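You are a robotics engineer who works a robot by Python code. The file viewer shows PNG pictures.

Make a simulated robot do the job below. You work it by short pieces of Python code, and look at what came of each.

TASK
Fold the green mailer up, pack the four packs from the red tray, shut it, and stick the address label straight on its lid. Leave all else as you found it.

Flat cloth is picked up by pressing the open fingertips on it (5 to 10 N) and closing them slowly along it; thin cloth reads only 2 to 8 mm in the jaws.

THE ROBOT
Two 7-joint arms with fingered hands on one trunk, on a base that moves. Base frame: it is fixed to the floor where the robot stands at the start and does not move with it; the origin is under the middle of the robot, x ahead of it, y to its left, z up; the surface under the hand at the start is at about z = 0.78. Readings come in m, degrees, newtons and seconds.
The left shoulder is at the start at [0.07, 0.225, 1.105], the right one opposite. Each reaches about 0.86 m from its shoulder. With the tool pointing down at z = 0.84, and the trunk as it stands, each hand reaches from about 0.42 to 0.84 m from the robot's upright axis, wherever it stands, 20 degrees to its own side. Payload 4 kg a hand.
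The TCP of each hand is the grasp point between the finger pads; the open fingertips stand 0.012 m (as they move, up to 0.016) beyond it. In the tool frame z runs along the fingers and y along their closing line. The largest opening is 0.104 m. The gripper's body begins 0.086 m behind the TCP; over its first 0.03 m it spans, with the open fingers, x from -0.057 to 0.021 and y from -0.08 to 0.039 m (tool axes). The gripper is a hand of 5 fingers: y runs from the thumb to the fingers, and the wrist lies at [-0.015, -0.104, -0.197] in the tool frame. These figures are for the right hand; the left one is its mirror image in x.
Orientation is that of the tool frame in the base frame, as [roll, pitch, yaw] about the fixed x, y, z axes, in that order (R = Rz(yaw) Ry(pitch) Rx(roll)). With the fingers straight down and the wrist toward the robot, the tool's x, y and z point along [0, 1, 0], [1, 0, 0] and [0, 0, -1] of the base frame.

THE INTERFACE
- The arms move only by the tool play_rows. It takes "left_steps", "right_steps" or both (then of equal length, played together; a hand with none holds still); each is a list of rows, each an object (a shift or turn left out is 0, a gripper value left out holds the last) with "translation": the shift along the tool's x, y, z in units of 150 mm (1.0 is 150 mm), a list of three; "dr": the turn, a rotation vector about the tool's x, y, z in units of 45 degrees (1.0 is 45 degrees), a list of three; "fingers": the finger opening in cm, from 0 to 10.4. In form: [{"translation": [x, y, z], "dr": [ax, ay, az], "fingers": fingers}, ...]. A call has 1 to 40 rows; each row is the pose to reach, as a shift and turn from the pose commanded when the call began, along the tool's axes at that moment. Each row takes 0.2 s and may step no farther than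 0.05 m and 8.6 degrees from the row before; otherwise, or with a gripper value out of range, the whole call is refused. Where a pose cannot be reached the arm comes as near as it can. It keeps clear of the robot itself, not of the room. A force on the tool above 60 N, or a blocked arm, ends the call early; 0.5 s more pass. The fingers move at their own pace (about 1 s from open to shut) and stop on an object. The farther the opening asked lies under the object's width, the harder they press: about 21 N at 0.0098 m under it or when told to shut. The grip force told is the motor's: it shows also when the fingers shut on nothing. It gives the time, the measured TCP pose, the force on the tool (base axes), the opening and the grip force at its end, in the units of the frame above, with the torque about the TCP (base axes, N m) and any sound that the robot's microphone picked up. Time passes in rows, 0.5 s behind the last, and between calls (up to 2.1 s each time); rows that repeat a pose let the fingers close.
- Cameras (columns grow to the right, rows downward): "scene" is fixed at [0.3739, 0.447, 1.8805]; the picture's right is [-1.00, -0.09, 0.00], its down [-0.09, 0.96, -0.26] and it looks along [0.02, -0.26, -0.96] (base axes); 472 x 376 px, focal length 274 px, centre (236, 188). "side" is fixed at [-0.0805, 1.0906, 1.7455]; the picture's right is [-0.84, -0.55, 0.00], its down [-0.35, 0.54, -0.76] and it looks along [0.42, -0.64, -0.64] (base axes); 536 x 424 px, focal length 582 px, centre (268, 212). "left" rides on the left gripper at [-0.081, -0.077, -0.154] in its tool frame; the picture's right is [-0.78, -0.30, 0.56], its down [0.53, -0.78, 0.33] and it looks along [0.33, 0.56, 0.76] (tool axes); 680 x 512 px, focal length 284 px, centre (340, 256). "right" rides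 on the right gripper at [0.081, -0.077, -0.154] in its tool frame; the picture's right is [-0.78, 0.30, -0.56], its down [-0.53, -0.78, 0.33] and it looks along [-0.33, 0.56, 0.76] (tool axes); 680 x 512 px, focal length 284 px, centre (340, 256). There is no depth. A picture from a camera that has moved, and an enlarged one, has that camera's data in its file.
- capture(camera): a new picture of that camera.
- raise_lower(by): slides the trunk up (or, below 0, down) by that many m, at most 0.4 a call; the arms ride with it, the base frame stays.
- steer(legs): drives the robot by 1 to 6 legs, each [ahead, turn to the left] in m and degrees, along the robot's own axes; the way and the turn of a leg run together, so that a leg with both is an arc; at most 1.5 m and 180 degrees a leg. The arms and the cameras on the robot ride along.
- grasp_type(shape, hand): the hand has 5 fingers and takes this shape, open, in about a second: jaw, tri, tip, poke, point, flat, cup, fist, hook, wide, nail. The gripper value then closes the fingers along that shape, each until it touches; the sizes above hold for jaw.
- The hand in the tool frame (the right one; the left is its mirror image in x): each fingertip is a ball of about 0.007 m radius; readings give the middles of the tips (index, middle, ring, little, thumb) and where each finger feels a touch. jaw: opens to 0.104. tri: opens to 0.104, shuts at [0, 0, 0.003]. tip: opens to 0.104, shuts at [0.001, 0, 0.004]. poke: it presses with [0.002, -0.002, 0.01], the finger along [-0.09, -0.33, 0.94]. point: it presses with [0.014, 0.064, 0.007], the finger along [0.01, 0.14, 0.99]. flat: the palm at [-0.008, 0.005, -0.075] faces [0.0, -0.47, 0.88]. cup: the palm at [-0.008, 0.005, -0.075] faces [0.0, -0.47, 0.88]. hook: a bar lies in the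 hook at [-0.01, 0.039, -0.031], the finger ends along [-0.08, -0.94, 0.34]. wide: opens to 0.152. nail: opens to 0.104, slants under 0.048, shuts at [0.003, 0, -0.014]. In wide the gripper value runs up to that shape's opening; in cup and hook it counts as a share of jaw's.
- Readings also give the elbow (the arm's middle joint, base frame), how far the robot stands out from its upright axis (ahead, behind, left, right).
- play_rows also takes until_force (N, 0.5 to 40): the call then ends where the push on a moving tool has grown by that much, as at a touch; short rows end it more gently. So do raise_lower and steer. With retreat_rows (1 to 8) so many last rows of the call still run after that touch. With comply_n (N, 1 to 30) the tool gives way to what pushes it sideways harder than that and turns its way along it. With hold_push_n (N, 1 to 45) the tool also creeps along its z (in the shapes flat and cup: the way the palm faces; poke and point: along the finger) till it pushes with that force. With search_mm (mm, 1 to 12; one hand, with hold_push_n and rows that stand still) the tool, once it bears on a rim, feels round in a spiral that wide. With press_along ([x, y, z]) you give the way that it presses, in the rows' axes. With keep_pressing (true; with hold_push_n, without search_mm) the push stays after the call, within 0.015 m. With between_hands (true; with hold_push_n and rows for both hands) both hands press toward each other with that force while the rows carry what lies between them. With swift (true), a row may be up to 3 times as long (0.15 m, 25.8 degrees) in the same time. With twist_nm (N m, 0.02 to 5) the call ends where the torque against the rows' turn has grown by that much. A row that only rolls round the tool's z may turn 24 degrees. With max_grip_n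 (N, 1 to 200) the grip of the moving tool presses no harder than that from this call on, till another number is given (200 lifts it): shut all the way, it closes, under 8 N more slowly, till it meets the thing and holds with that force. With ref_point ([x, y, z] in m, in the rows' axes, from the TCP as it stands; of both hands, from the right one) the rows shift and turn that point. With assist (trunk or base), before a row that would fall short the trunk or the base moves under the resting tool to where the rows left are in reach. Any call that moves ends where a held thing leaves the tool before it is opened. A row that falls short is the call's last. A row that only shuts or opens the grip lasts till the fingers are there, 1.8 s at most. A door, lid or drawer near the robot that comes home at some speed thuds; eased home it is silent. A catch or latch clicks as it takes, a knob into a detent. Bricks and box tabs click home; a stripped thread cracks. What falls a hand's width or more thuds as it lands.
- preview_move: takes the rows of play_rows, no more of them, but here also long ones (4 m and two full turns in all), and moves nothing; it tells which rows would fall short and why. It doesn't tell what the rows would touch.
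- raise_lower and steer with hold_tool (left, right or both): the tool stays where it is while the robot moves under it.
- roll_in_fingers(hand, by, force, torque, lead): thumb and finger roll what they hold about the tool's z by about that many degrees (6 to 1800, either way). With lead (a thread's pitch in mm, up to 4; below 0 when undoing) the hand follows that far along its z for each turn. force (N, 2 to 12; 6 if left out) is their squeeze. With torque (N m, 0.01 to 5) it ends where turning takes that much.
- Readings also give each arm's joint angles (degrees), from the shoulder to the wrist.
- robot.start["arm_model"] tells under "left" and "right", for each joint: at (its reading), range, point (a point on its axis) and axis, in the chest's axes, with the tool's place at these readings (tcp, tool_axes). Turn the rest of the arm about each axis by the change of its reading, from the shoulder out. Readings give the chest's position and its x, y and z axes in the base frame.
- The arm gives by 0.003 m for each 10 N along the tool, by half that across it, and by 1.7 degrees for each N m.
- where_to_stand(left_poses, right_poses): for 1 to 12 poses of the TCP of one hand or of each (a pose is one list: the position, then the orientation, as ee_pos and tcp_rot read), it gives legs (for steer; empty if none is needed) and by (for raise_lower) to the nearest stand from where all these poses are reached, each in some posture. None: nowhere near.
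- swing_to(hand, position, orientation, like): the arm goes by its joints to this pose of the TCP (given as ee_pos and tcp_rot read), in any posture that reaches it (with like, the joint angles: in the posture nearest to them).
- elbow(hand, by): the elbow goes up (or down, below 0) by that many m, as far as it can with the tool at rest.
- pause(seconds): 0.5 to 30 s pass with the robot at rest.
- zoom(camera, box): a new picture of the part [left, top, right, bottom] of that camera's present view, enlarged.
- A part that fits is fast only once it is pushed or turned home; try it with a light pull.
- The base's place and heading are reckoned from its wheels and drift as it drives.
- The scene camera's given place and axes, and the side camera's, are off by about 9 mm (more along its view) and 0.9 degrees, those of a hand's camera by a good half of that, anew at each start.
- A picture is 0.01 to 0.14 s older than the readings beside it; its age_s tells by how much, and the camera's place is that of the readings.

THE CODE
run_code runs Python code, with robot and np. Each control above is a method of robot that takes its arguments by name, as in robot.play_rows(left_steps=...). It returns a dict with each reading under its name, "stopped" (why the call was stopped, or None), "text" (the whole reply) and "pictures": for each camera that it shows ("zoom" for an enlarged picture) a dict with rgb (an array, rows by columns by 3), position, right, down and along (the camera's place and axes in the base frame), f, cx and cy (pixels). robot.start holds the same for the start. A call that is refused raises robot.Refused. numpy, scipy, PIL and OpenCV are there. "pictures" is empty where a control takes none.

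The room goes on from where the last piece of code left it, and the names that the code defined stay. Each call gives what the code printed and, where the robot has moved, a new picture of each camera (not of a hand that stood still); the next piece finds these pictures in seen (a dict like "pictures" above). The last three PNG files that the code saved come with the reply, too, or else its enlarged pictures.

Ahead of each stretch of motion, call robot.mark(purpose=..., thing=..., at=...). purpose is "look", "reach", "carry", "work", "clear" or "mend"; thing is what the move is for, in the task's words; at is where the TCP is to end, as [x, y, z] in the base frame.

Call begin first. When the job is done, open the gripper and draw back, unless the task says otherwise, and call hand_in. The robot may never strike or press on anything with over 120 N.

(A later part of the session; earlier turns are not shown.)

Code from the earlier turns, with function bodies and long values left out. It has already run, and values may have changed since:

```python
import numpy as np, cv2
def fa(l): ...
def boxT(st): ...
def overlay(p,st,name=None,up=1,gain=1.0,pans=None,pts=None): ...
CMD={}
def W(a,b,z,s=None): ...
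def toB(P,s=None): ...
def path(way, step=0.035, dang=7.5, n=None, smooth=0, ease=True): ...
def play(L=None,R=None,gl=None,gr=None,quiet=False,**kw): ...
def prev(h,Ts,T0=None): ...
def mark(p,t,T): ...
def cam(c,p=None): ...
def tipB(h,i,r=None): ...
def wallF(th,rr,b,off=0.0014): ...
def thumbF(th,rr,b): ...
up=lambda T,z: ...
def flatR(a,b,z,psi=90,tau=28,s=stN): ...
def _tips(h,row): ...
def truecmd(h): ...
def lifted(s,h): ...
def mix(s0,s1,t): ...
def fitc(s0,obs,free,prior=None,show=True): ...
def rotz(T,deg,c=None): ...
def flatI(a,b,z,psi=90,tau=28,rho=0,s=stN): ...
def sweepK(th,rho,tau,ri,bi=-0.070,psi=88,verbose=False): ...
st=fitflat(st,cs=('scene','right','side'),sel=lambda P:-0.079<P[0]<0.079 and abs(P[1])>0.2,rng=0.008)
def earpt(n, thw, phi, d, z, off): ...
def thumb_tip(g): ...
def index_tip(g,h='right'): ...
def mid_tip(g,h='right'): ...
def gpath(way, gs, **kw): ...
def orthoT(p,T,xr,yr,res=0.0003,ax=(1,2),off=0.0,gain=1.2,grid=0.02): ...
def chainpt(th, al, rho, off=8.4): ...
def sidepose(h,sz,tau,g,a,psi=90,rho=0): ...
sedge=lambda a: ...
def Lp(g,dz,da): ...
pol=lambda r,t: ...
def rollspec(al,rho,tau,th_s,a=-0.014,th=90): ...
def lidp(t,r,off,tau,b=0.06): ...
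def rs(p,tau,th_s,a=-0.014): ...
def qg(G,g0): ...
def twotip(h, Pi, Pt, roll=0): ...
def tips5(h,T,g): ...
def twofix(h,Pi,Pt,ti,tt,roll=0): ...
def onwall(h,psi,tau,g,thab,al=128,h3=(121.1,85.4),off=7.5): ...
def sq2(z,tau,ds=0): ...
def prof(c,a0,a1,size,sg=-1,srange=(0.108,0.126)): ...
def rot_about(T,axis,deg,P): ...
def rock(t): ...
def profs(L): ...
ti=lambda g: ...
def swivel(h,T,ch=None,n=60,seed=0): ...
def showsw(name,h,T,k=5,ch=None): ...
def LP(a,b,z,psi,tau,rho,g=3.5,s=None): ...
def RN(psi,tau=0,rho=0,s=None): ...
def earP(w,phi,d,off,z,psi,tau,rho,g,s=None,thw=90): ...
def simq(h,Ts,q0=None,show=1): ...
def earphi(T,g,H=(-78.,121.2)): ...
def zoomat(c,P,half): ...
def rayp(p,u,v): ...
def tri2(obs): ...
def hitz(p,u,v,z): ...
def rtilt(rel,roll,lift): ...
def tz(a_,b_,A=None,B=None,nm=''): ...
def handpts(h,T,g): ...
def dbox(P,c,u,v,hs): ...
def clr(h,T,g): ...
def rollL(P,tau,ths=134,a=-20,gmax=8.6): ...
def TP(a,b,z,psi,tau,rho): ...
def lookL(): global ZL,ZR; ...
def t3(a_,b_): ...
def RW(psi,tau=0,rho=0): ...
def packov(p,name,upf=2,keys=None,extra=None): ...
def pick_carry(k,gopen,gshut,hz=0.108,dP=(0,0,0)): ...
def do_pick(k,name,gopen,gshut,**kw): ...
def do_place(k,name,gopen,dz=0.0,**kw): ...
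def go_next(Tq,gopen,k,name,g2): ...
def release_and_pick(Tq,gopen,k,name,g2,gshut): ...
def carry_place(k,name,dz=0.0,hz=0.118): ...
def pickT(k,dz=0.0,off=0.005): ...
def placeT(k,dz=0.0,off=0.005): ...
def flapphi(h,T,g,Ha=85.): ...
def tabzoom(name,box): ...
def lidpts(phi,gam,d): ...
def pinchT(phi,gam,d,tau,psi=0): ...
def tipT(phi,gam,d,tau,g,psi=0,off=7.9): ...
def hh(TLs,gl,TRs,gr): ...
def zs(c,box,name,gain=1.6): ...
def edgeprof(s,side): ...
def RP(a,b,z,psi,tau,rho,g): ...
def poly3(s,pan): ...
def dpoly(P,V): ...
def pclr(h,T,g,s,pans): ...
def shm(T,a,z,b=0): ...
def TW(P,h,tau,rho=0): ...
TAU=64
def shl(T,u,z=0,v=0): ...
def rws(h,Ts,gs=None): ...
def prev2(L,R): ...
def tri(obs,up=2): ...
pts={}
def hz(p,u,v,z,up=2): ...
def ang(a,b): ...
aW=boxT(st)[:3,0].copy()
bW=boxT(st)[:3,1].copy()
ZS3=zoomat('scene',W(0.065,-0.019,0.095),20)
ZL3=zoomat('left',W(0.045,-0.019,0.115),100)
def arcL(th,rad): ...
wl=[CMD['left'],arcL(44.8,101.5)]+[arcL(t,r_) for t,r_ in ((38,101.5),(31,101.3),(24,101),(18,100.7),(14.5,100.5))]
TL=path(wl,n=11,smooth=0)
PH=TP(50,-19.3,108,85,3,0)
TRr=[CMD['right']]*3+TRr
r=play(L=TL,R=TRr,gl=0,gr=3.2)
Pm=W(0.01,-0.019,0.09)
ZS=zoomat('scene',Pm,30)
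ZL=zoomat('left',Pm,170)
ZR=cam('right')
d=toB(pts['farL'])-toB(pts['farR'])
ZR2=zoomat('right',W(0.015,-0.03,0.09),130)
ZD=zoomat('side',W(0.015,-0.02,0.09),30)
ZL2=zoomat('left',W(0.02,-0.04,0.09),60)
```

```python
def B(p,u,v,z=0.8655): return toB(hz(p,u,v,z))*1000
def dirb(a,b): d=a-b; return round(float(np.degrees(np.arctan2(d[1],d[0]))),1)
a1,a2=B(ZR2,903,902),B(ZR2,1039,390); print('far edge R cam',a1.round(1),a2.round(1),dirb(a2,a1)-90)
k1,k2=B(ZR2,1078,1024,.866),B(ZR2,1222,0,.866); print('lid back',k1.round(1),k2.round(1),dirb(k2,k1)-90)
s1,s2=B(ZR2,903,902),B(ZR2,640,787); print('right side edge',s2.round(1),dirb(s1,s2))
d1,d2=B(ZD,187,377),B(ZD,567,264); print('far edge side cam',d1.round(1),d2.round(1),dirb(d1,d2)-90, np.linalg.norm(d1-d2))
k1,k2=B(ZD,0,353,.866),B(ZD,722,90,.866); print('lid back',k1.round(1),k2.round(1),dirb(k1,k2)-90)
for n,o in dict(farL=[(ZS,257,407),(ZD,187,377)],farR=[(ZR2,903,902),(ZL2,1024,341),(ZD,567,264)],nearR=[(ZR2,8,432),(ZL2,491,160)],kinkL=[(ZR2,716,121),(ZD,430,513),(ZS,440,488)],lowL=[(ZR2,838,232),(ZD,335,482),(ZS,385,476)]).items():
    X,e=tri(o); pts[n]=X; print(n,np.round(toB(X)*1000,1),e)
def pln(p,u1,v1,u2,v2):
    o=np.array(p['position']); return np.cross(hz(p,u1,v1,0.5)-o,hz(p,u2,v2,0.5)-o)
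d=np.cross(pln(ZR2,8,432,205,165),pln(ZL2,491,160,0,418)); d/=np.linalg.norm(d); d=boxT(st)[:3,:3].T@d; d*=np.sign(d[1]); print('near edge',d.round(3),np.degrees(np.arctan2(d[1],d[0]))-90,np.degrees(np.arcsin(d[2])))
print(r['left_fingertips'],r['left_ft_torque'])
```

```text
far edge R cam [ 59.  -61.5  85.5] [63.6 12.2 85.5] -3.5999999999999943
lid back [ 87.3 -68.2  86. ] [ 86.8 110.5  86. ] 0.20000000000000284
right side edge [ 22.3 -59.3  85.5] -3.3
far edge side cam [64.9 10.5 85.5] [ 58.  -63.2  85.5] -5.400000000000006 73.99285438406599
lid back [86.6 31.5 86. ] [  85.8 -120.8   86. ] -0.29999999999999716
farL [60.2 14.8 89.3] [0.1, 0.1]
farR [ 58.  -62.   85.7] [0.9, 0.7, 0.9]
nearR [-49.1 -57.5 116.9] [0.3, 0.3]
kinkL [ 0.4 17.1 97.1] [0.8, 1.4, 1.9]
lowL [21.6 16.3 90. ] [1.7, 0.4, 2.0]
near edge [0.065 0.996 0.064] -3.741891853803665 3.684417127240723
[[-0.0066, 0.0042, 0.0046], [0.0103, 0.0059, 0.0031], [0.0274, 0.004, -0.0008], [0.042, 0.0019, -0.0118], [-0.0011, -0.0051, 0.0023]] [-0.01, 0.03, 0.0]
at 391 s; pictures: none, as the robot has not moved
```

```python
Pc=W(0.0585,-0.0617,0.0856); C0=CMD['left'].copy()
Tc=rot_about(rot_about(C0,np.array([0,0,1.]),2.6,Pc),aW,-3.2,Pc)
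print(np.round(toB(Tc[:3,3])*1000,1))
Tc=shm(Tc,0.3,1.5)
TL=path([C0,Tc],n=3,ease=False)
mark('carry','address label (square it on the lid)',Tc)
r=play(L=TL,gl=0)
Pm=W(0.01,-0.019,0.09)
ZR2=zoomat('right',W(0.015,-0.03,0.09),130); overlay(ZR2,st,'c.png',up=2,gain=1.0,pans=['lid'])
ZD=zoomat('side',W(0.015,-0.02,0.09),30); overlay(ZD,st,'a.png',up=2,gain=1.1,pans=['lid'])
ZS=zoomat('scene',Pm,30); overlay(ZS,st,'b.png',up=2,gain=1.1,pans=['lid'])
ZL2=zoomat('left',W(0.02,-0.04,0.09),60)
```

```text
[-37.8 -22.2 109.5]
t=392.1 stopped=None
 l B=[-37.4 -21.4 111.2] F_B=[-0.8 -0.1  0.7] gap=0.0001 gf=10.2 q=[26, 14, -85, 99, 106, 85, -84] err=0.9mm 0.3deg
 r B=[ 50.9 -19.1 107.8] F_B=[ 0.1 -0.1 -0.3] gap=0.0325 gf=0.0 q=[72, 29, -84, 78, 103, -53, -46] err=0.9mm 0.2deg
  | left_touch: [[-0.0059, -0.0001, 0.0029], [0.0106, 0.0009, 0.0023], -, -, [-0.0009, 0.0004, 0.0032]]
  | left joints allow a turn about the tool's z of: [90.0, -60.0]
  | stops so far: 1, the hardest at 61 N
at 392 s; pictures: scene, left, side, c.png, a.png, b.png
```

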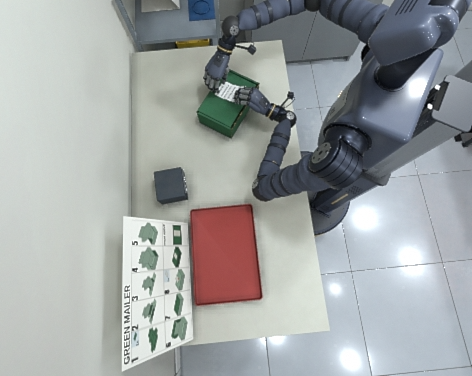

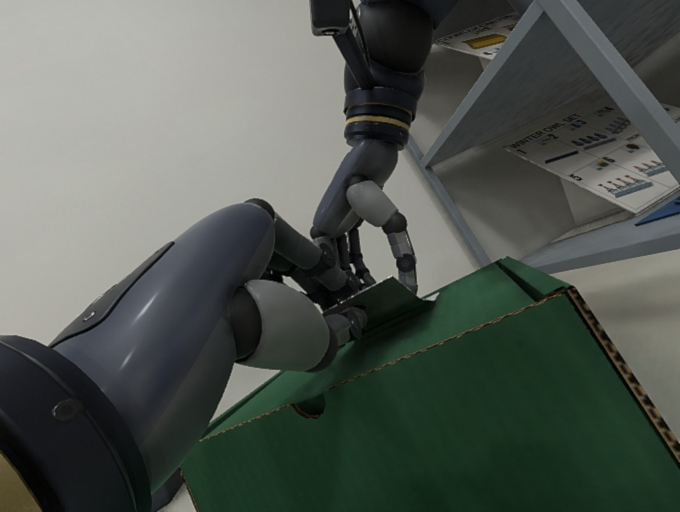

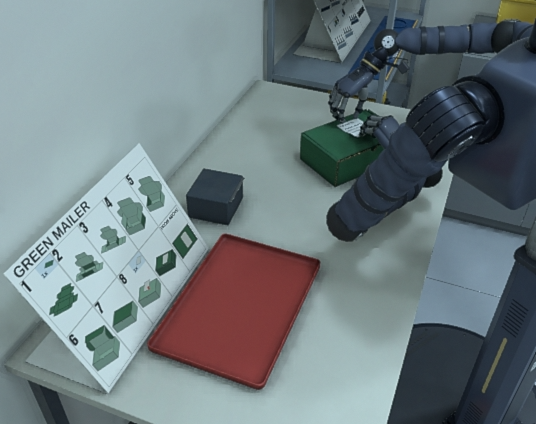

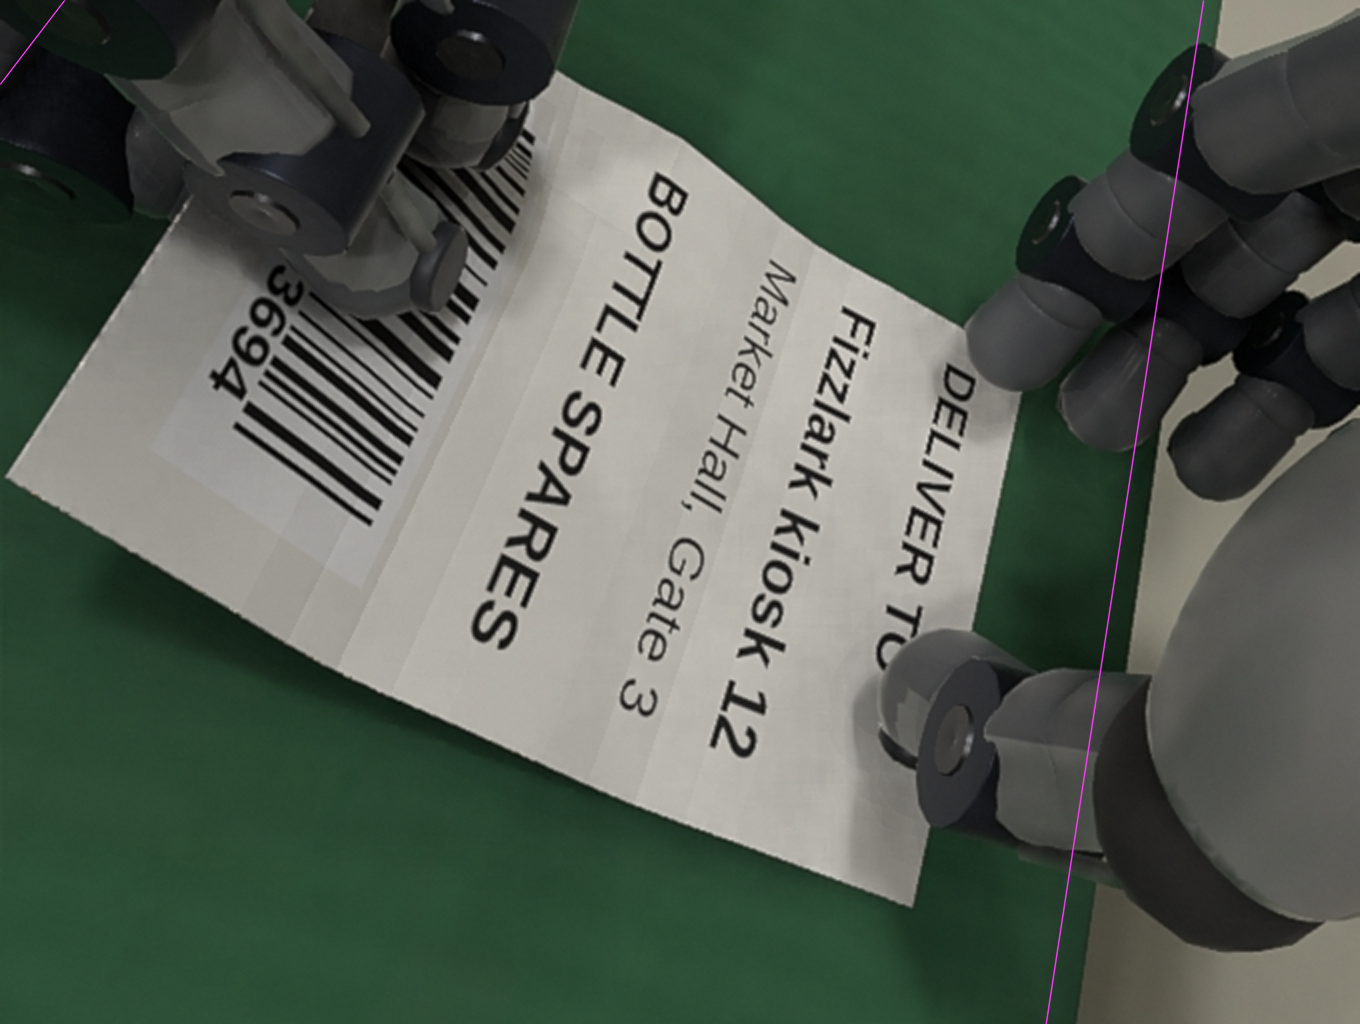

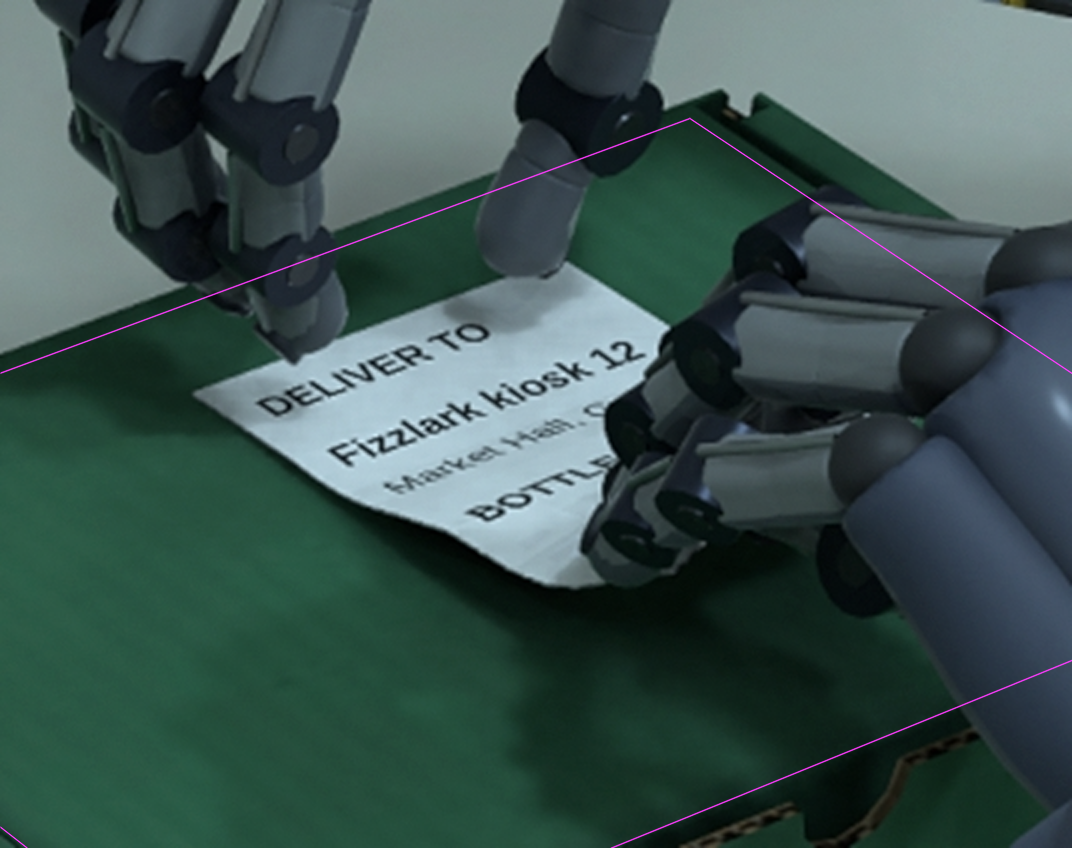

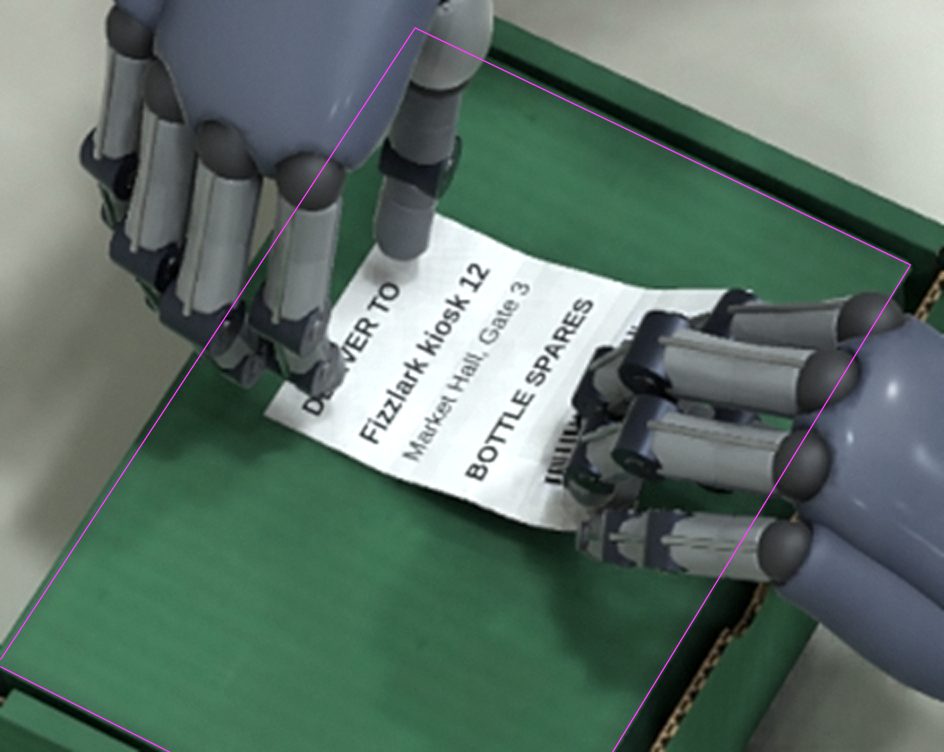

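```python
a1,a2=B(ZR2,913,907),B(ZR2,1021,395); print('far edge R cam',a1.round(1),a2.round(1),dirb(a2,a1)-90)
s1,s2=B(ZR2,913,907),B(ZR2,640,804); print('right side edge',s2.round(1),dirb(s1,s2))
d1,d2=B(ZD,193,394),B(ZD,567,264); print('far edge side cam',d1.round(1),d2.round(1),dirb(d1,d2)-90)
d1,d2=B(ZS,263,415),B(ZS,375,247); print('far edge scene cam',d1.round(1),d2.round(1),dirb(d1,d2)-90)
print(np.round(toB(tri([(ZS,263,415),(ZD,193,394)])[0])*1000,1))
print(tips5('right',CMD['right'],3.2),[np.round(tipB('right',i),1).tolist() for i in range(5)])
```

```text
far edge R cam [ 60.5 -61.4  85.5] [60.7 10.5 85.5] -0.20000000000000284
right side edge [ 22.9 -60.8  85.5] -0.9
far edge side cam [60.4 12.9 85.5] [ 58.  -63.2  85.5] -1.7999999999999972
far edge scene cam [59.2 14.1 85.5] [ 58.5 -45.5  85.5] -0.7000000000000028
[58.5 14.8 87.1]
[[46, 4, 105], [63, 3, 105], [79, 2, 110], [95, 1, 122], [48, -43, 104]] [[47.0, 4.3, 105.3], [65.1, 3.9, 104.6], [79.8, 1.8, 109.3], [95.3, 2.5, 121.6], [49.3, -42.9, 102.4]]
at 392 s; pictures: none, as the robot has not moved
```

```python
P1=TP(46,-24,97.5,85,0.5,0)
TT=path([CMD['right'],P1],n=2,ease=False)
mark('work','address label (press it on)',TP(46,-24,95,85,0.5,0))
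r=play(R=TT,gr=3.2)
r=play(R=[P1]*5,gr=3.2,hold_push_n=10,keep_pressing=True)
print([np.round(tipB('right',i),1).tolist() for i in range(5)])
ZR2=zoomat('right',W(0.015,-0.03,0.09),130); overlay(ZR2,st,'c.png',up=2,gain=1.0,pans=['lid'])
ZD=zoomat('side',W(0.015,-0.02,0.09),30); overlay(ZD,st,'a.png',up=2,gain=1.1,pans=['lid'])
ZL2=zoomat('left',W(0.02,-0.04,0.09),60); overlay(ZL2,st,'b.png',up=2,gain=2.0,pans=['lid'])
```

```text
t=393.0 stopped=None
 l B=[-37.6 -21.1 111. ] F_B=[-0.2 -0.4  0.2] gap=0.0000 gf=9.7 q=[26, 14, -85, 99, 106, 85, -84] err=1.1mm 0.3deg
 r B=[ 47.5 -24.3  98.6] F_B=[-0.7 -0.2  2.1] gap=0.0324 gf=0.0 q=[72, 29, -86, 79, 101, -53, -44] err=1.9mm 0.2deg
  | left_touch: [[-0.0067, -0.0002, 0.004], [0.0116, 0.0013, 0.0026], -, -, [-0.0011, -0.0016, 0.0026]]
  | right_touch: [-, -, -, -, [0.0044, -0.0268, 0.0128]]
  | right joints allow a turn about the tool's z of: [220.0, -80.0]
  | stops so far: 1, the hardest at 61 N
t=394.5 stopped=None
 l B=[-37.9 -21.  111.2] F_B=[1.2 0.1 0.3] gap=0.0000 gf=10.5 q=[26, 14, -85, 99, 106, 85, -84] err=1.3mm 0.4deg
 r B=[ 46.7 -23.5  96.7] F_B=[-0.3 -1.2 10.6] gap=0.0337 gf=0.0 q=[72, 29, -86, 78, 100, -53, -44] err=0.0mm 0.0deg
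  | left_mean force: [0.87, -0.49, -0.42]
  | left_touch: [[-0.0069, -0.0006, 0.0039], [0.0108, 0.001, 0.0027], -, -, [-0.0004, -0.0005, 0.0028]]
  | right_mean force: [-0.19, -0.19, 8.6]
  | right_still pressing with: 10
  | right_touch: [[0.0099, 0.0244, 0.012], [-0.0092, 0.0207, 0.0128], -, -, [0.0044, -0.028, 0.0121]]
  | right joints allow a turn about the tool's z of: [220.0, -80.0]
  | stops so far: 1, the hardest at 61 N
[[42.8, -0.2, 93.1], [60.4, -1.9, 93.1], [75.6, -2.6, 97.2], [91.1, -1.4, 109.5], [45.0, -47.5, 92.4]]
at 394 s; pictures: scene, right, side, c.png, a.png, b.png
```

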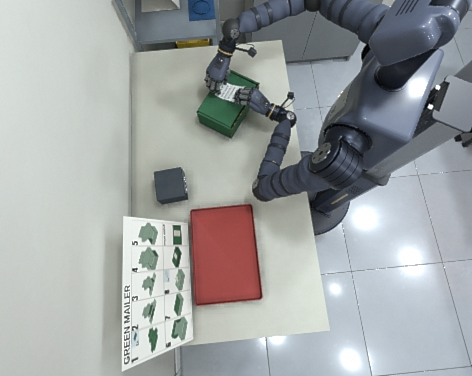

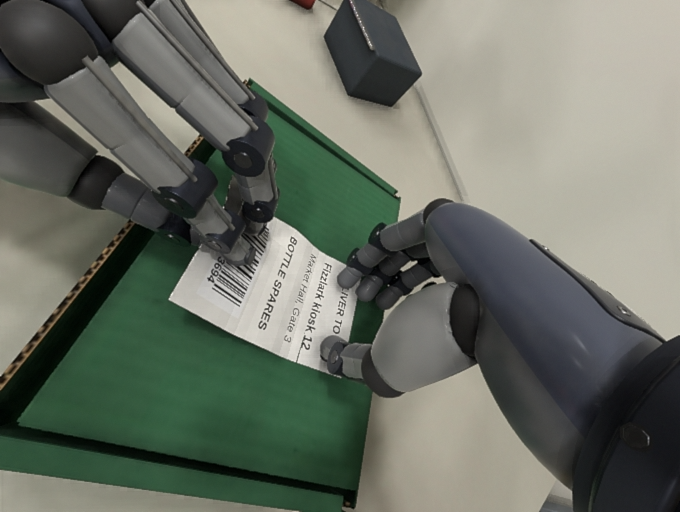

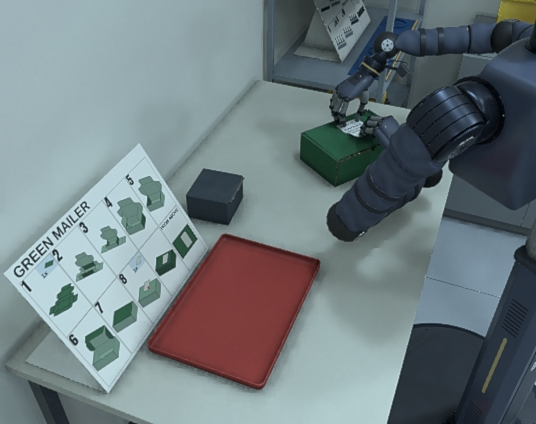

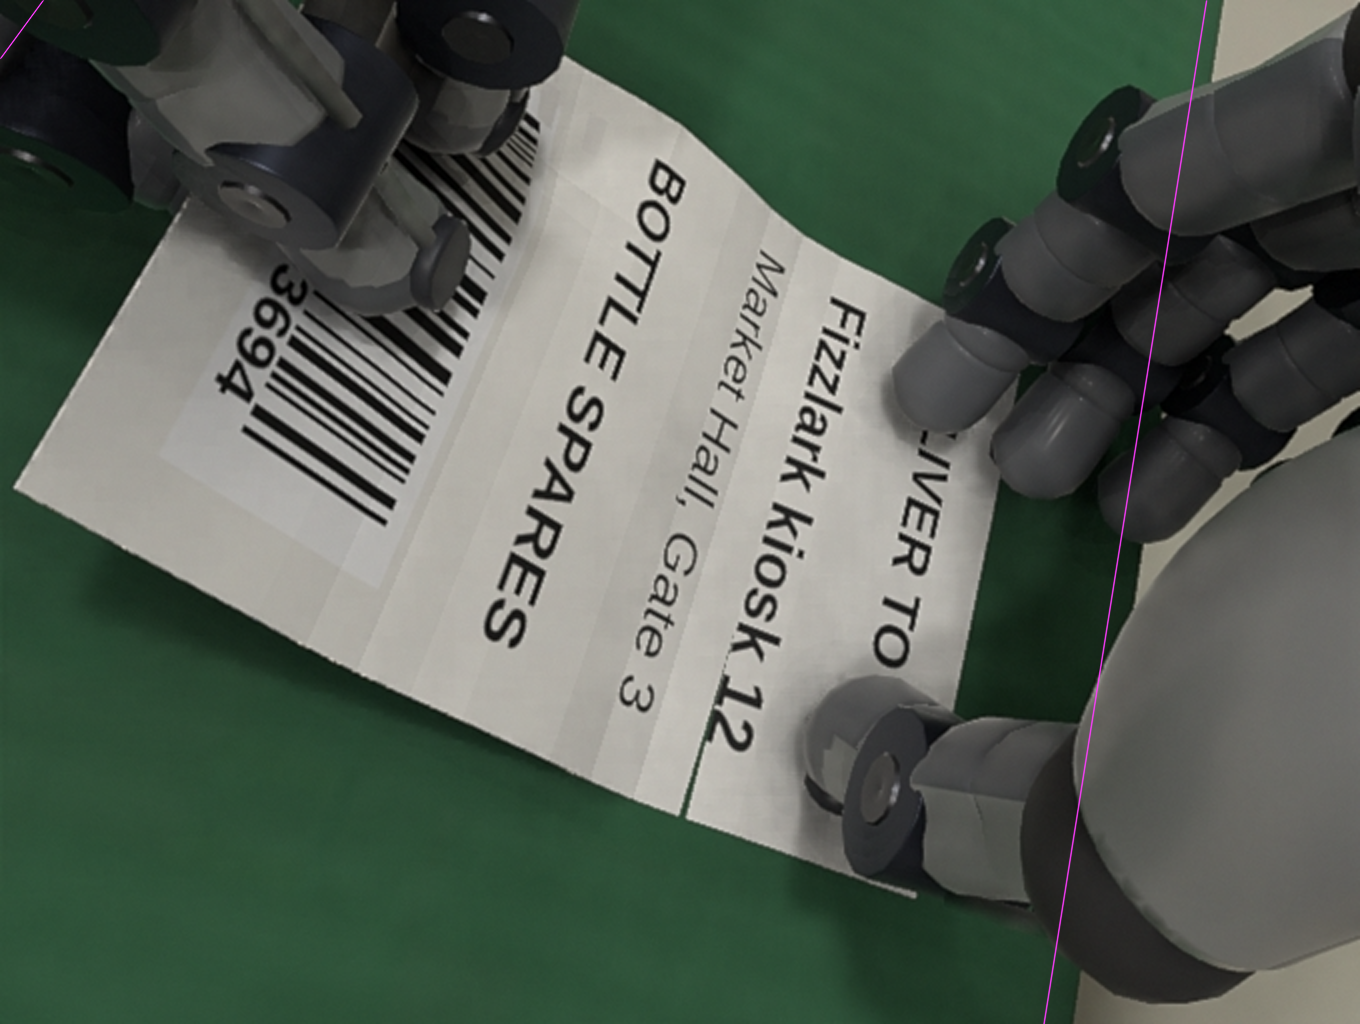

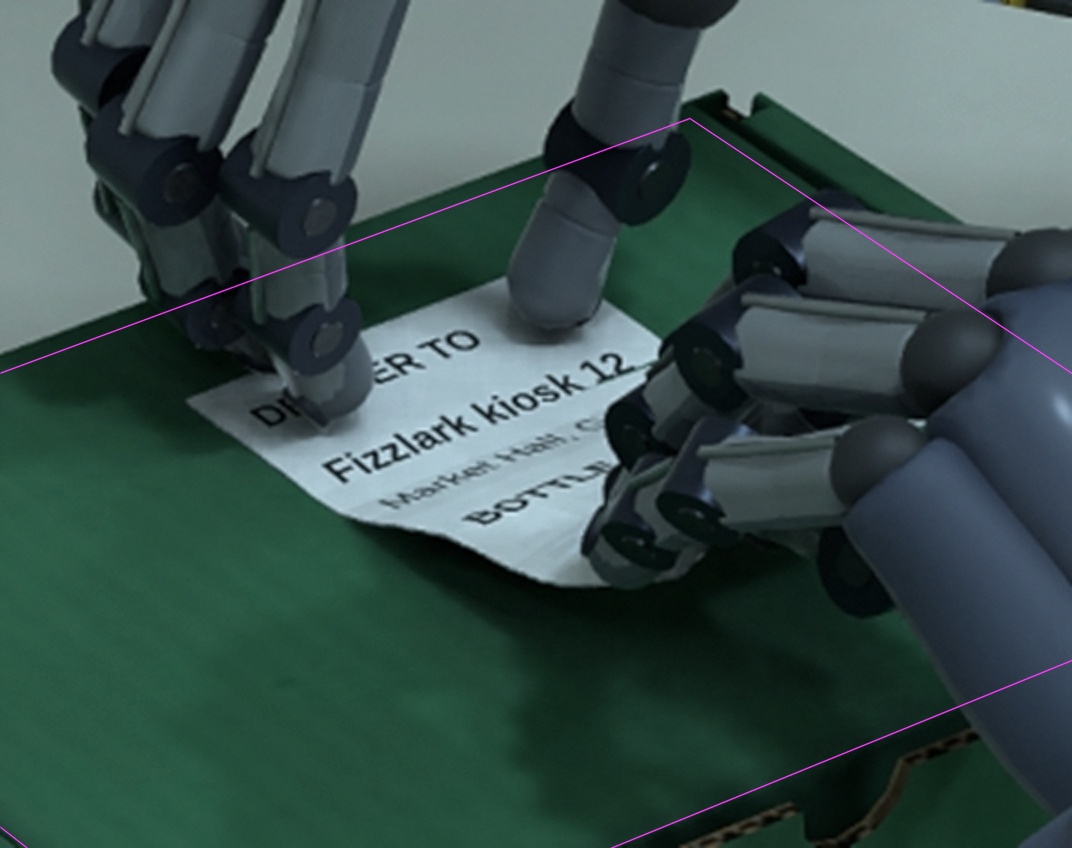

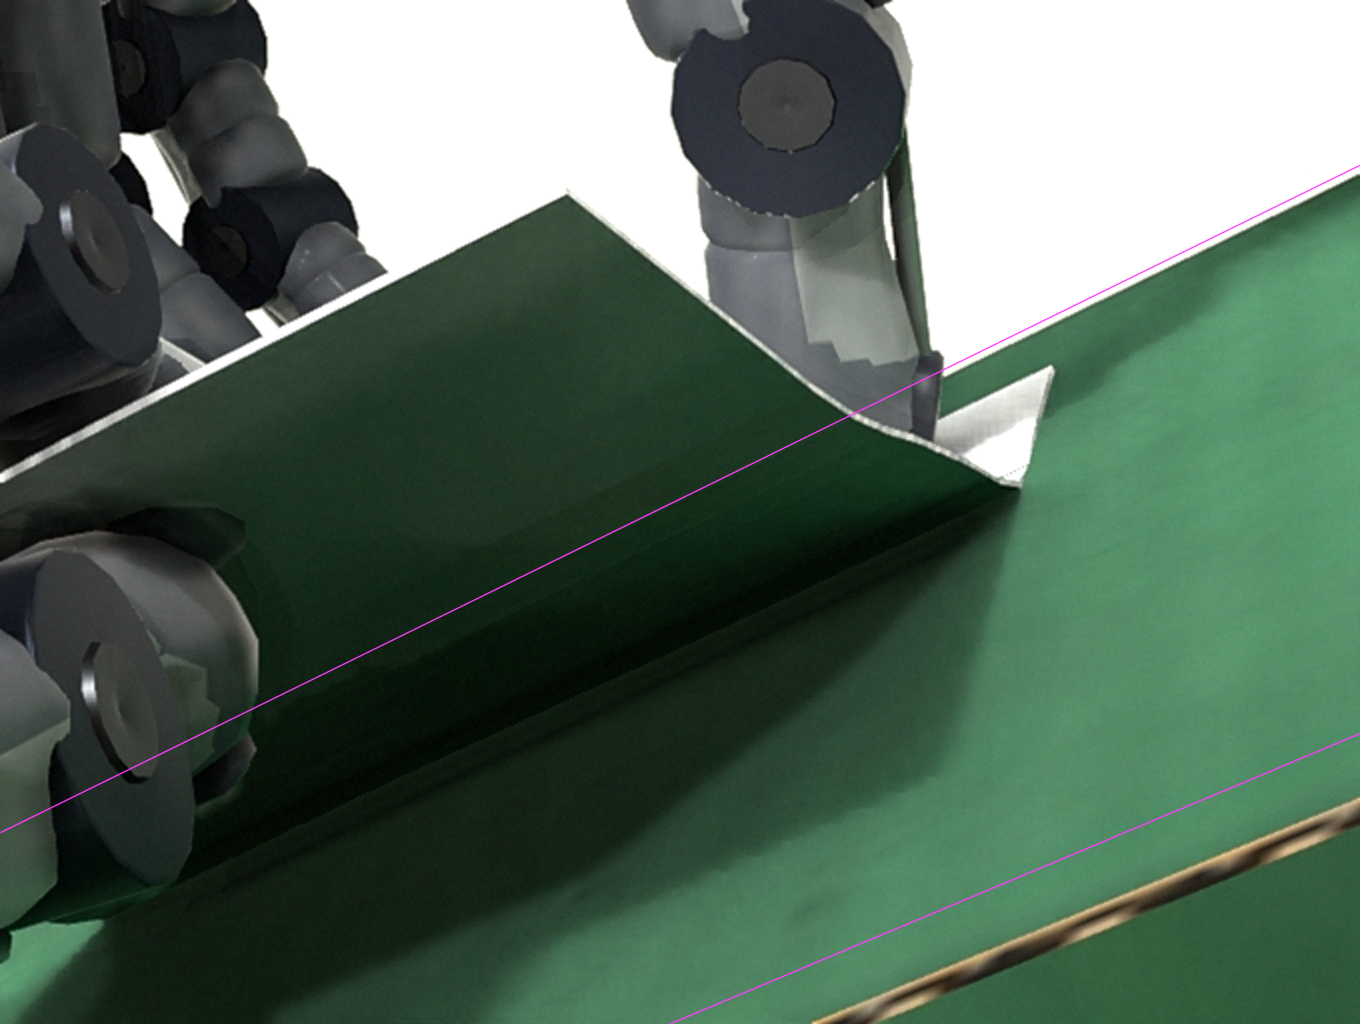

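```python
C0=CMD['left'].copy()
STOP=TP(-102.5,-32,66,0,55,0)
wl=[shm(C0,-1,2.5),shm(C0,-22,4),shm(C0,-48,4),TP(-106,-28,100,0,60,0),TP(-109,-32,72,0,55,0),STOP]
TL=[shm(C0,0,1.5),wl[0]]+path(wl,step=0.016,dang=5,smooth=1)
GL=[1.0,1.5]+[1.5]*(len(TL)-2)
for T in TL: print(tips5('left',T,1.5),int(1000*min(dbox(P,W(0.002,0,0.0425),aW,bW,(0.084,0.126,0.0425))-r_ for P,r_ in handpts('left',T,1.5))),clr('left',T,1.5)[3])
print(prev('left',TL))
```

```text
[[-28, -28, 124], [-28, -11, 123], [-32, 6, 125], [-44, 21, 131], [-42, -23, 97]] 2 59
[[-29, -28, 125], [-29, -11, 124], [-33, 6, 126], [-45, 21, 132], [-43, -23, 98]] 3 60
[[-37, -28, 126], [-37, -11, 125], [-41, 6, 127], [-53, 21, 132], [-51, -23, 99]] 4 61
[[-52, -28, 127], [-52, -11, 126], [-57, 6, 127], [-68, 21, 133], [-66, -23, 100]] 5 61
[[-67, -28, 127], [-67, -11, 126], [-72, 6, 128], [-83, 21, 133], [-81, -23, 100]] 8 62
[[-81, -30, 122], [-81, -12, 122], [-85, 4, 124], [-97, 19, 130], [-96, -25, 95]] 11 62
[[-92, -33, 112], [-91, -16, 112], [-95, 0, 114], [-106, 16, 121], [-107, -27, 86]] 19 62
[[-96, -36, 97], [-96, -19, 98], [-99, -3, 100], [-110, 13, 108], [-113, -30, 72]] 24 58
[[-96, -38, 82], [-96, -21, 82], [-99, -5, 85], [-109, 11, 93], [-114, -32, 58]] 22 48
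[[-91, -38, 76], [-91, -21, 76], [-94, -5, 79], [-104, 11, 87], [-109, -32, 52]] 16 42
every row is in reach
left fingertips at the last pose, as now bent (base frame): [[0.373, -0.2, 0.847], [0.381, -0.184, 0.849], [0.383, -0.167, 0.85], [0.379, -0.15, 0.854], [0.37, -0.192, 0.839]]
at 394 s; pictures: scene, side
```

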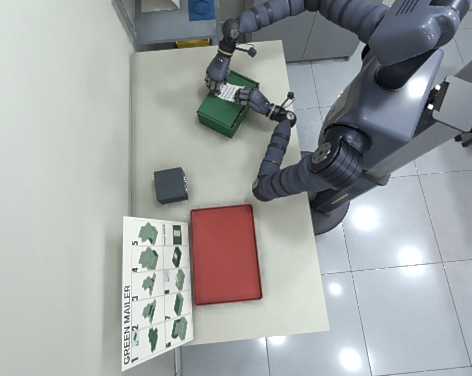

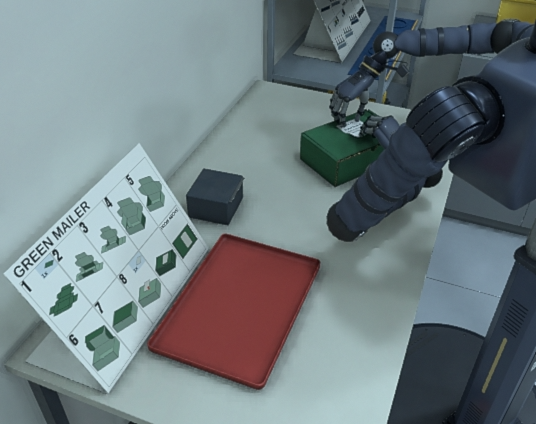

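```python
mark('clear','address label (let go, steady the box)',STOP)
r=play(L=TL,gl=GL,max_grip_n=200)
print([np.round(tipB('left',i),1).tolist() for i in range(5)])
ZR2=zoomat('right',W(0.005,-0.03,0.09),150); overlay(ZR2,st,'c.png',up=2,gain=1.0,pans=['lid'])
ZD=zoomat('side',W(0.0,-0.02,0.09),36); overlay(ZD,st,'a.png',up=2,gain=1.1,pans=['lid'])
ZS=zoomat('scene',W(-0.01,-0.02,0.09),36); overlay(ZS,st,'b.png',up=2,gain=1.1,pans=['lid'])
```

```text
t=397.7 stopped=None
 l B=[-101.4  -32.1   64.3] F_B=[-0.1 -0.5  0.4] gap=0.0160 gf=0.0 q=[19, 14, -88, 102, 108, 86, -88] err=2.0mm 0.0deg
 r B=[ 45.2 -22.   96.9] F_B=[-2.4  2.4 11.7] gap=0.0324 gf=0.1 q=[72, 29, -86, 78, 100, -53, -43] err=2.1mm 0.2deg
  | right_still pressing with: 10
  | right_touch: [-, -, -, -, [0.0034, -0.0273, 0.0119]]
  | left joints allow a turn about the tool's z of: [90.0, -60.0]
  | stops so far: 1, the hardest at 61 N
[[-90.8, -38.1, 73.7], [-89.5, -21.0, 74.2], [-92.8, -3.7, 76.0], [-101.3, 11.3, 85.0], [-106.8, -32.9, 50.3]]
at 398 s; pictures: scene, left, side, c.png, a.png, b.png
```

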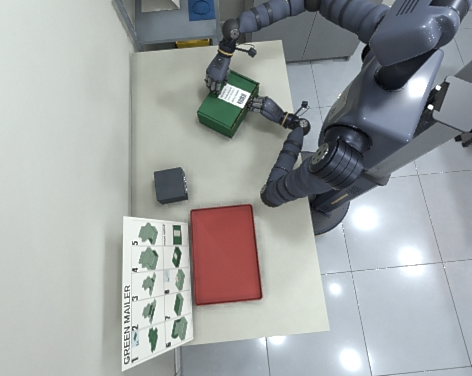

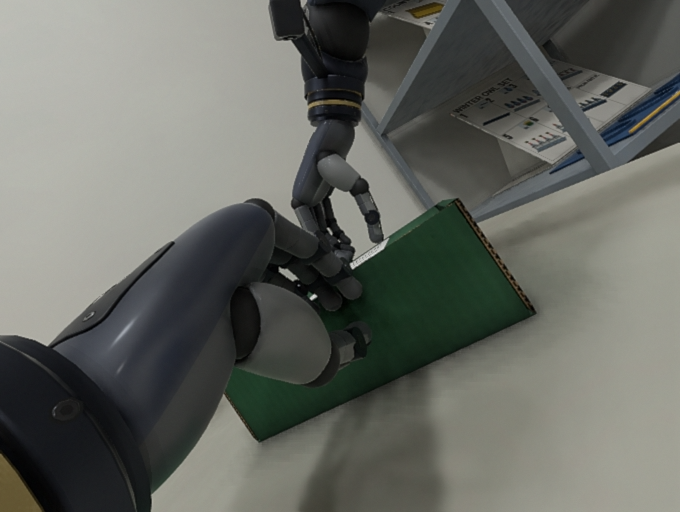

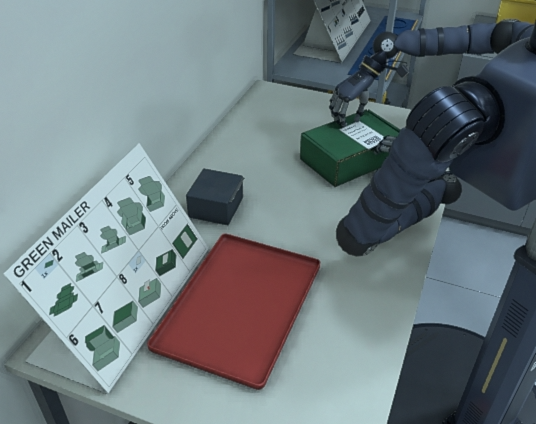

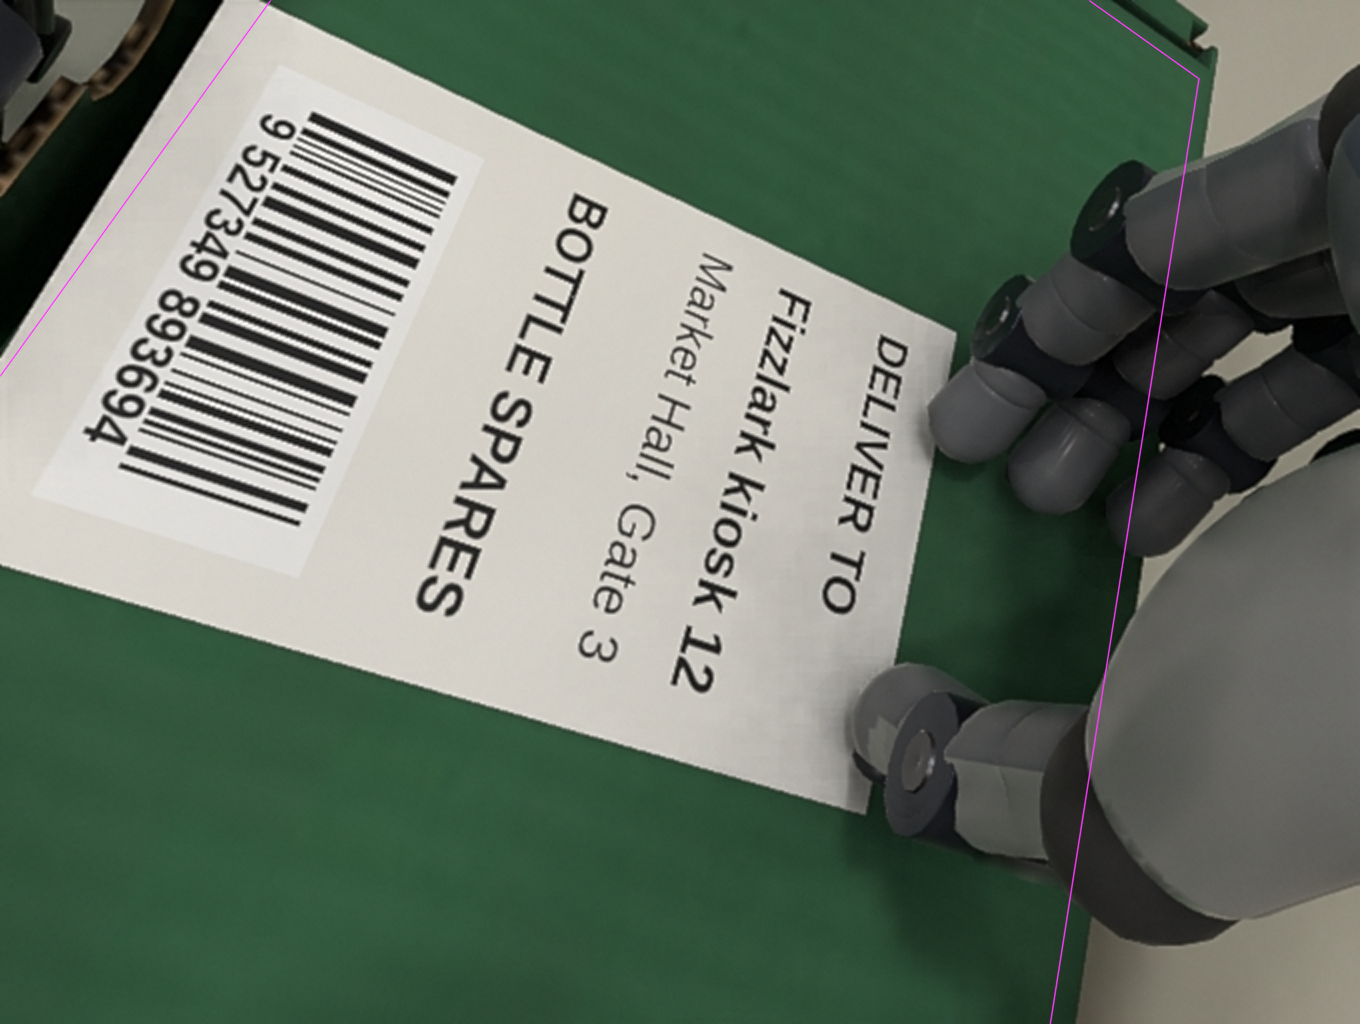

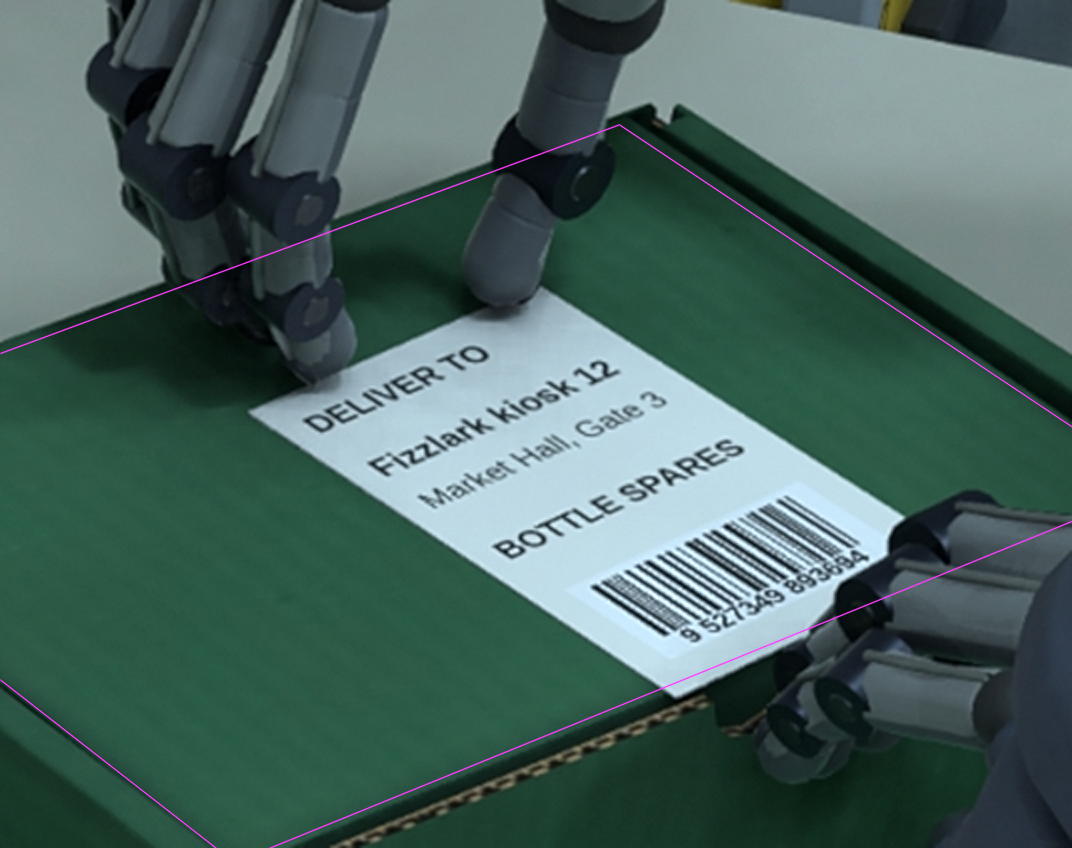

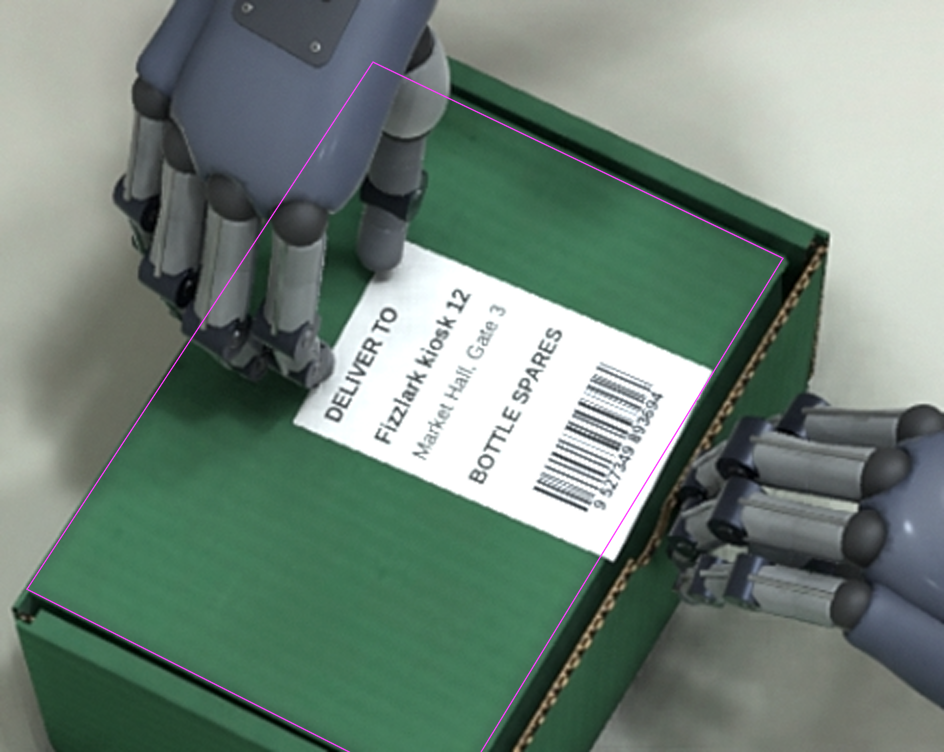

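```python
for n,o in dict(farL=[(ZS,293,424),(ZD,248,411),(ZR2,957,332)],farR=[(ZS,409,242),(ZD,544,286),(ZR2,866,814)],nearL=[(ZS,613,562),(ZD,676,698)]).items():
    X,e=tri(o); pts[n]=X; print(n,np.round(toB(X)*1000,1),e)
print('nearR',B(ZS,713,371,0.8635).round(1),'nearL',B(ZS,613,562,0.8635).round(1),'lid FR',B(ZS,788,259,0.863).round(1))
ZR=cam('right'); overlay(ZR,st,'c.png',up=2,gain=1.2,pans=['base'])
zs('side',[355,135,395,160],'a.png',1.2)
zs('left',[320,215,420,290],'b.png',1.3)
print(r['text'][-900:])
```

```text
farL [39.2 20.2 86.3] [1.0, 0.2, 1.0]
farR [ 41.5 -56.4  87.2] [3.1, 0.6, 3.0]
nearL [-75.5  13.4  82.7] [0.2, 0.2]
nearR [-70.9 -62.8  83.5] nearL [-75.6  14.   83.5] lid FR [ -72.6 -111.8   83. ]
 -0.2404, 0.8769]
right_tcp_rot: [179.6, 0.1, 151.9]
right_contact_force: [-1.3, 3.2, 11.7]
right_still pressing with: 10
right_ft_torque: [-0.21, 0.19, -0.09]
right_finger_gap: 0.0324
right_finger_force: 0.1
right_shape: jaw
right_fingertips: [[0.0059, 0.0228, 0.0038], [-0.0107, 0.0231, 0.0033], [-0.027, 0.0233, -0.0002], [-0.0424, 0.026, -0.0124], [0.0006, -0.0233, 0.0029]]
right_touch: [-, -, -, -, [0.0034, -0.0273, 0.0119]]
right_joint angles: [72.3, 28.6, -85.6, 78.4, 100.4, -53.0, -43.3]
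right_elbow: [0.1968, -0.4706, 1.1167]
left joints allow a turn about the tool's z of: [90.0, -60.0]
trunk travel left (down, up): [-0.701, 0.239]
robot x, y, heading: [-0.0014, 0.0003, -21.7]
stands out: [0.628, 0.27, 0.341, 0.435]
chest position: [-0.0011, 0.002, 1.2055]
chest axes: [[0.9293, -0.3692, 0.0014], [0.3692, 0.9293, -0.0004], [-0.0011, 0.0009, 1.0]]
stops so far: 1, the hardest at 61 N
at 398 s; pictures: c.png, a.png, b.png
```

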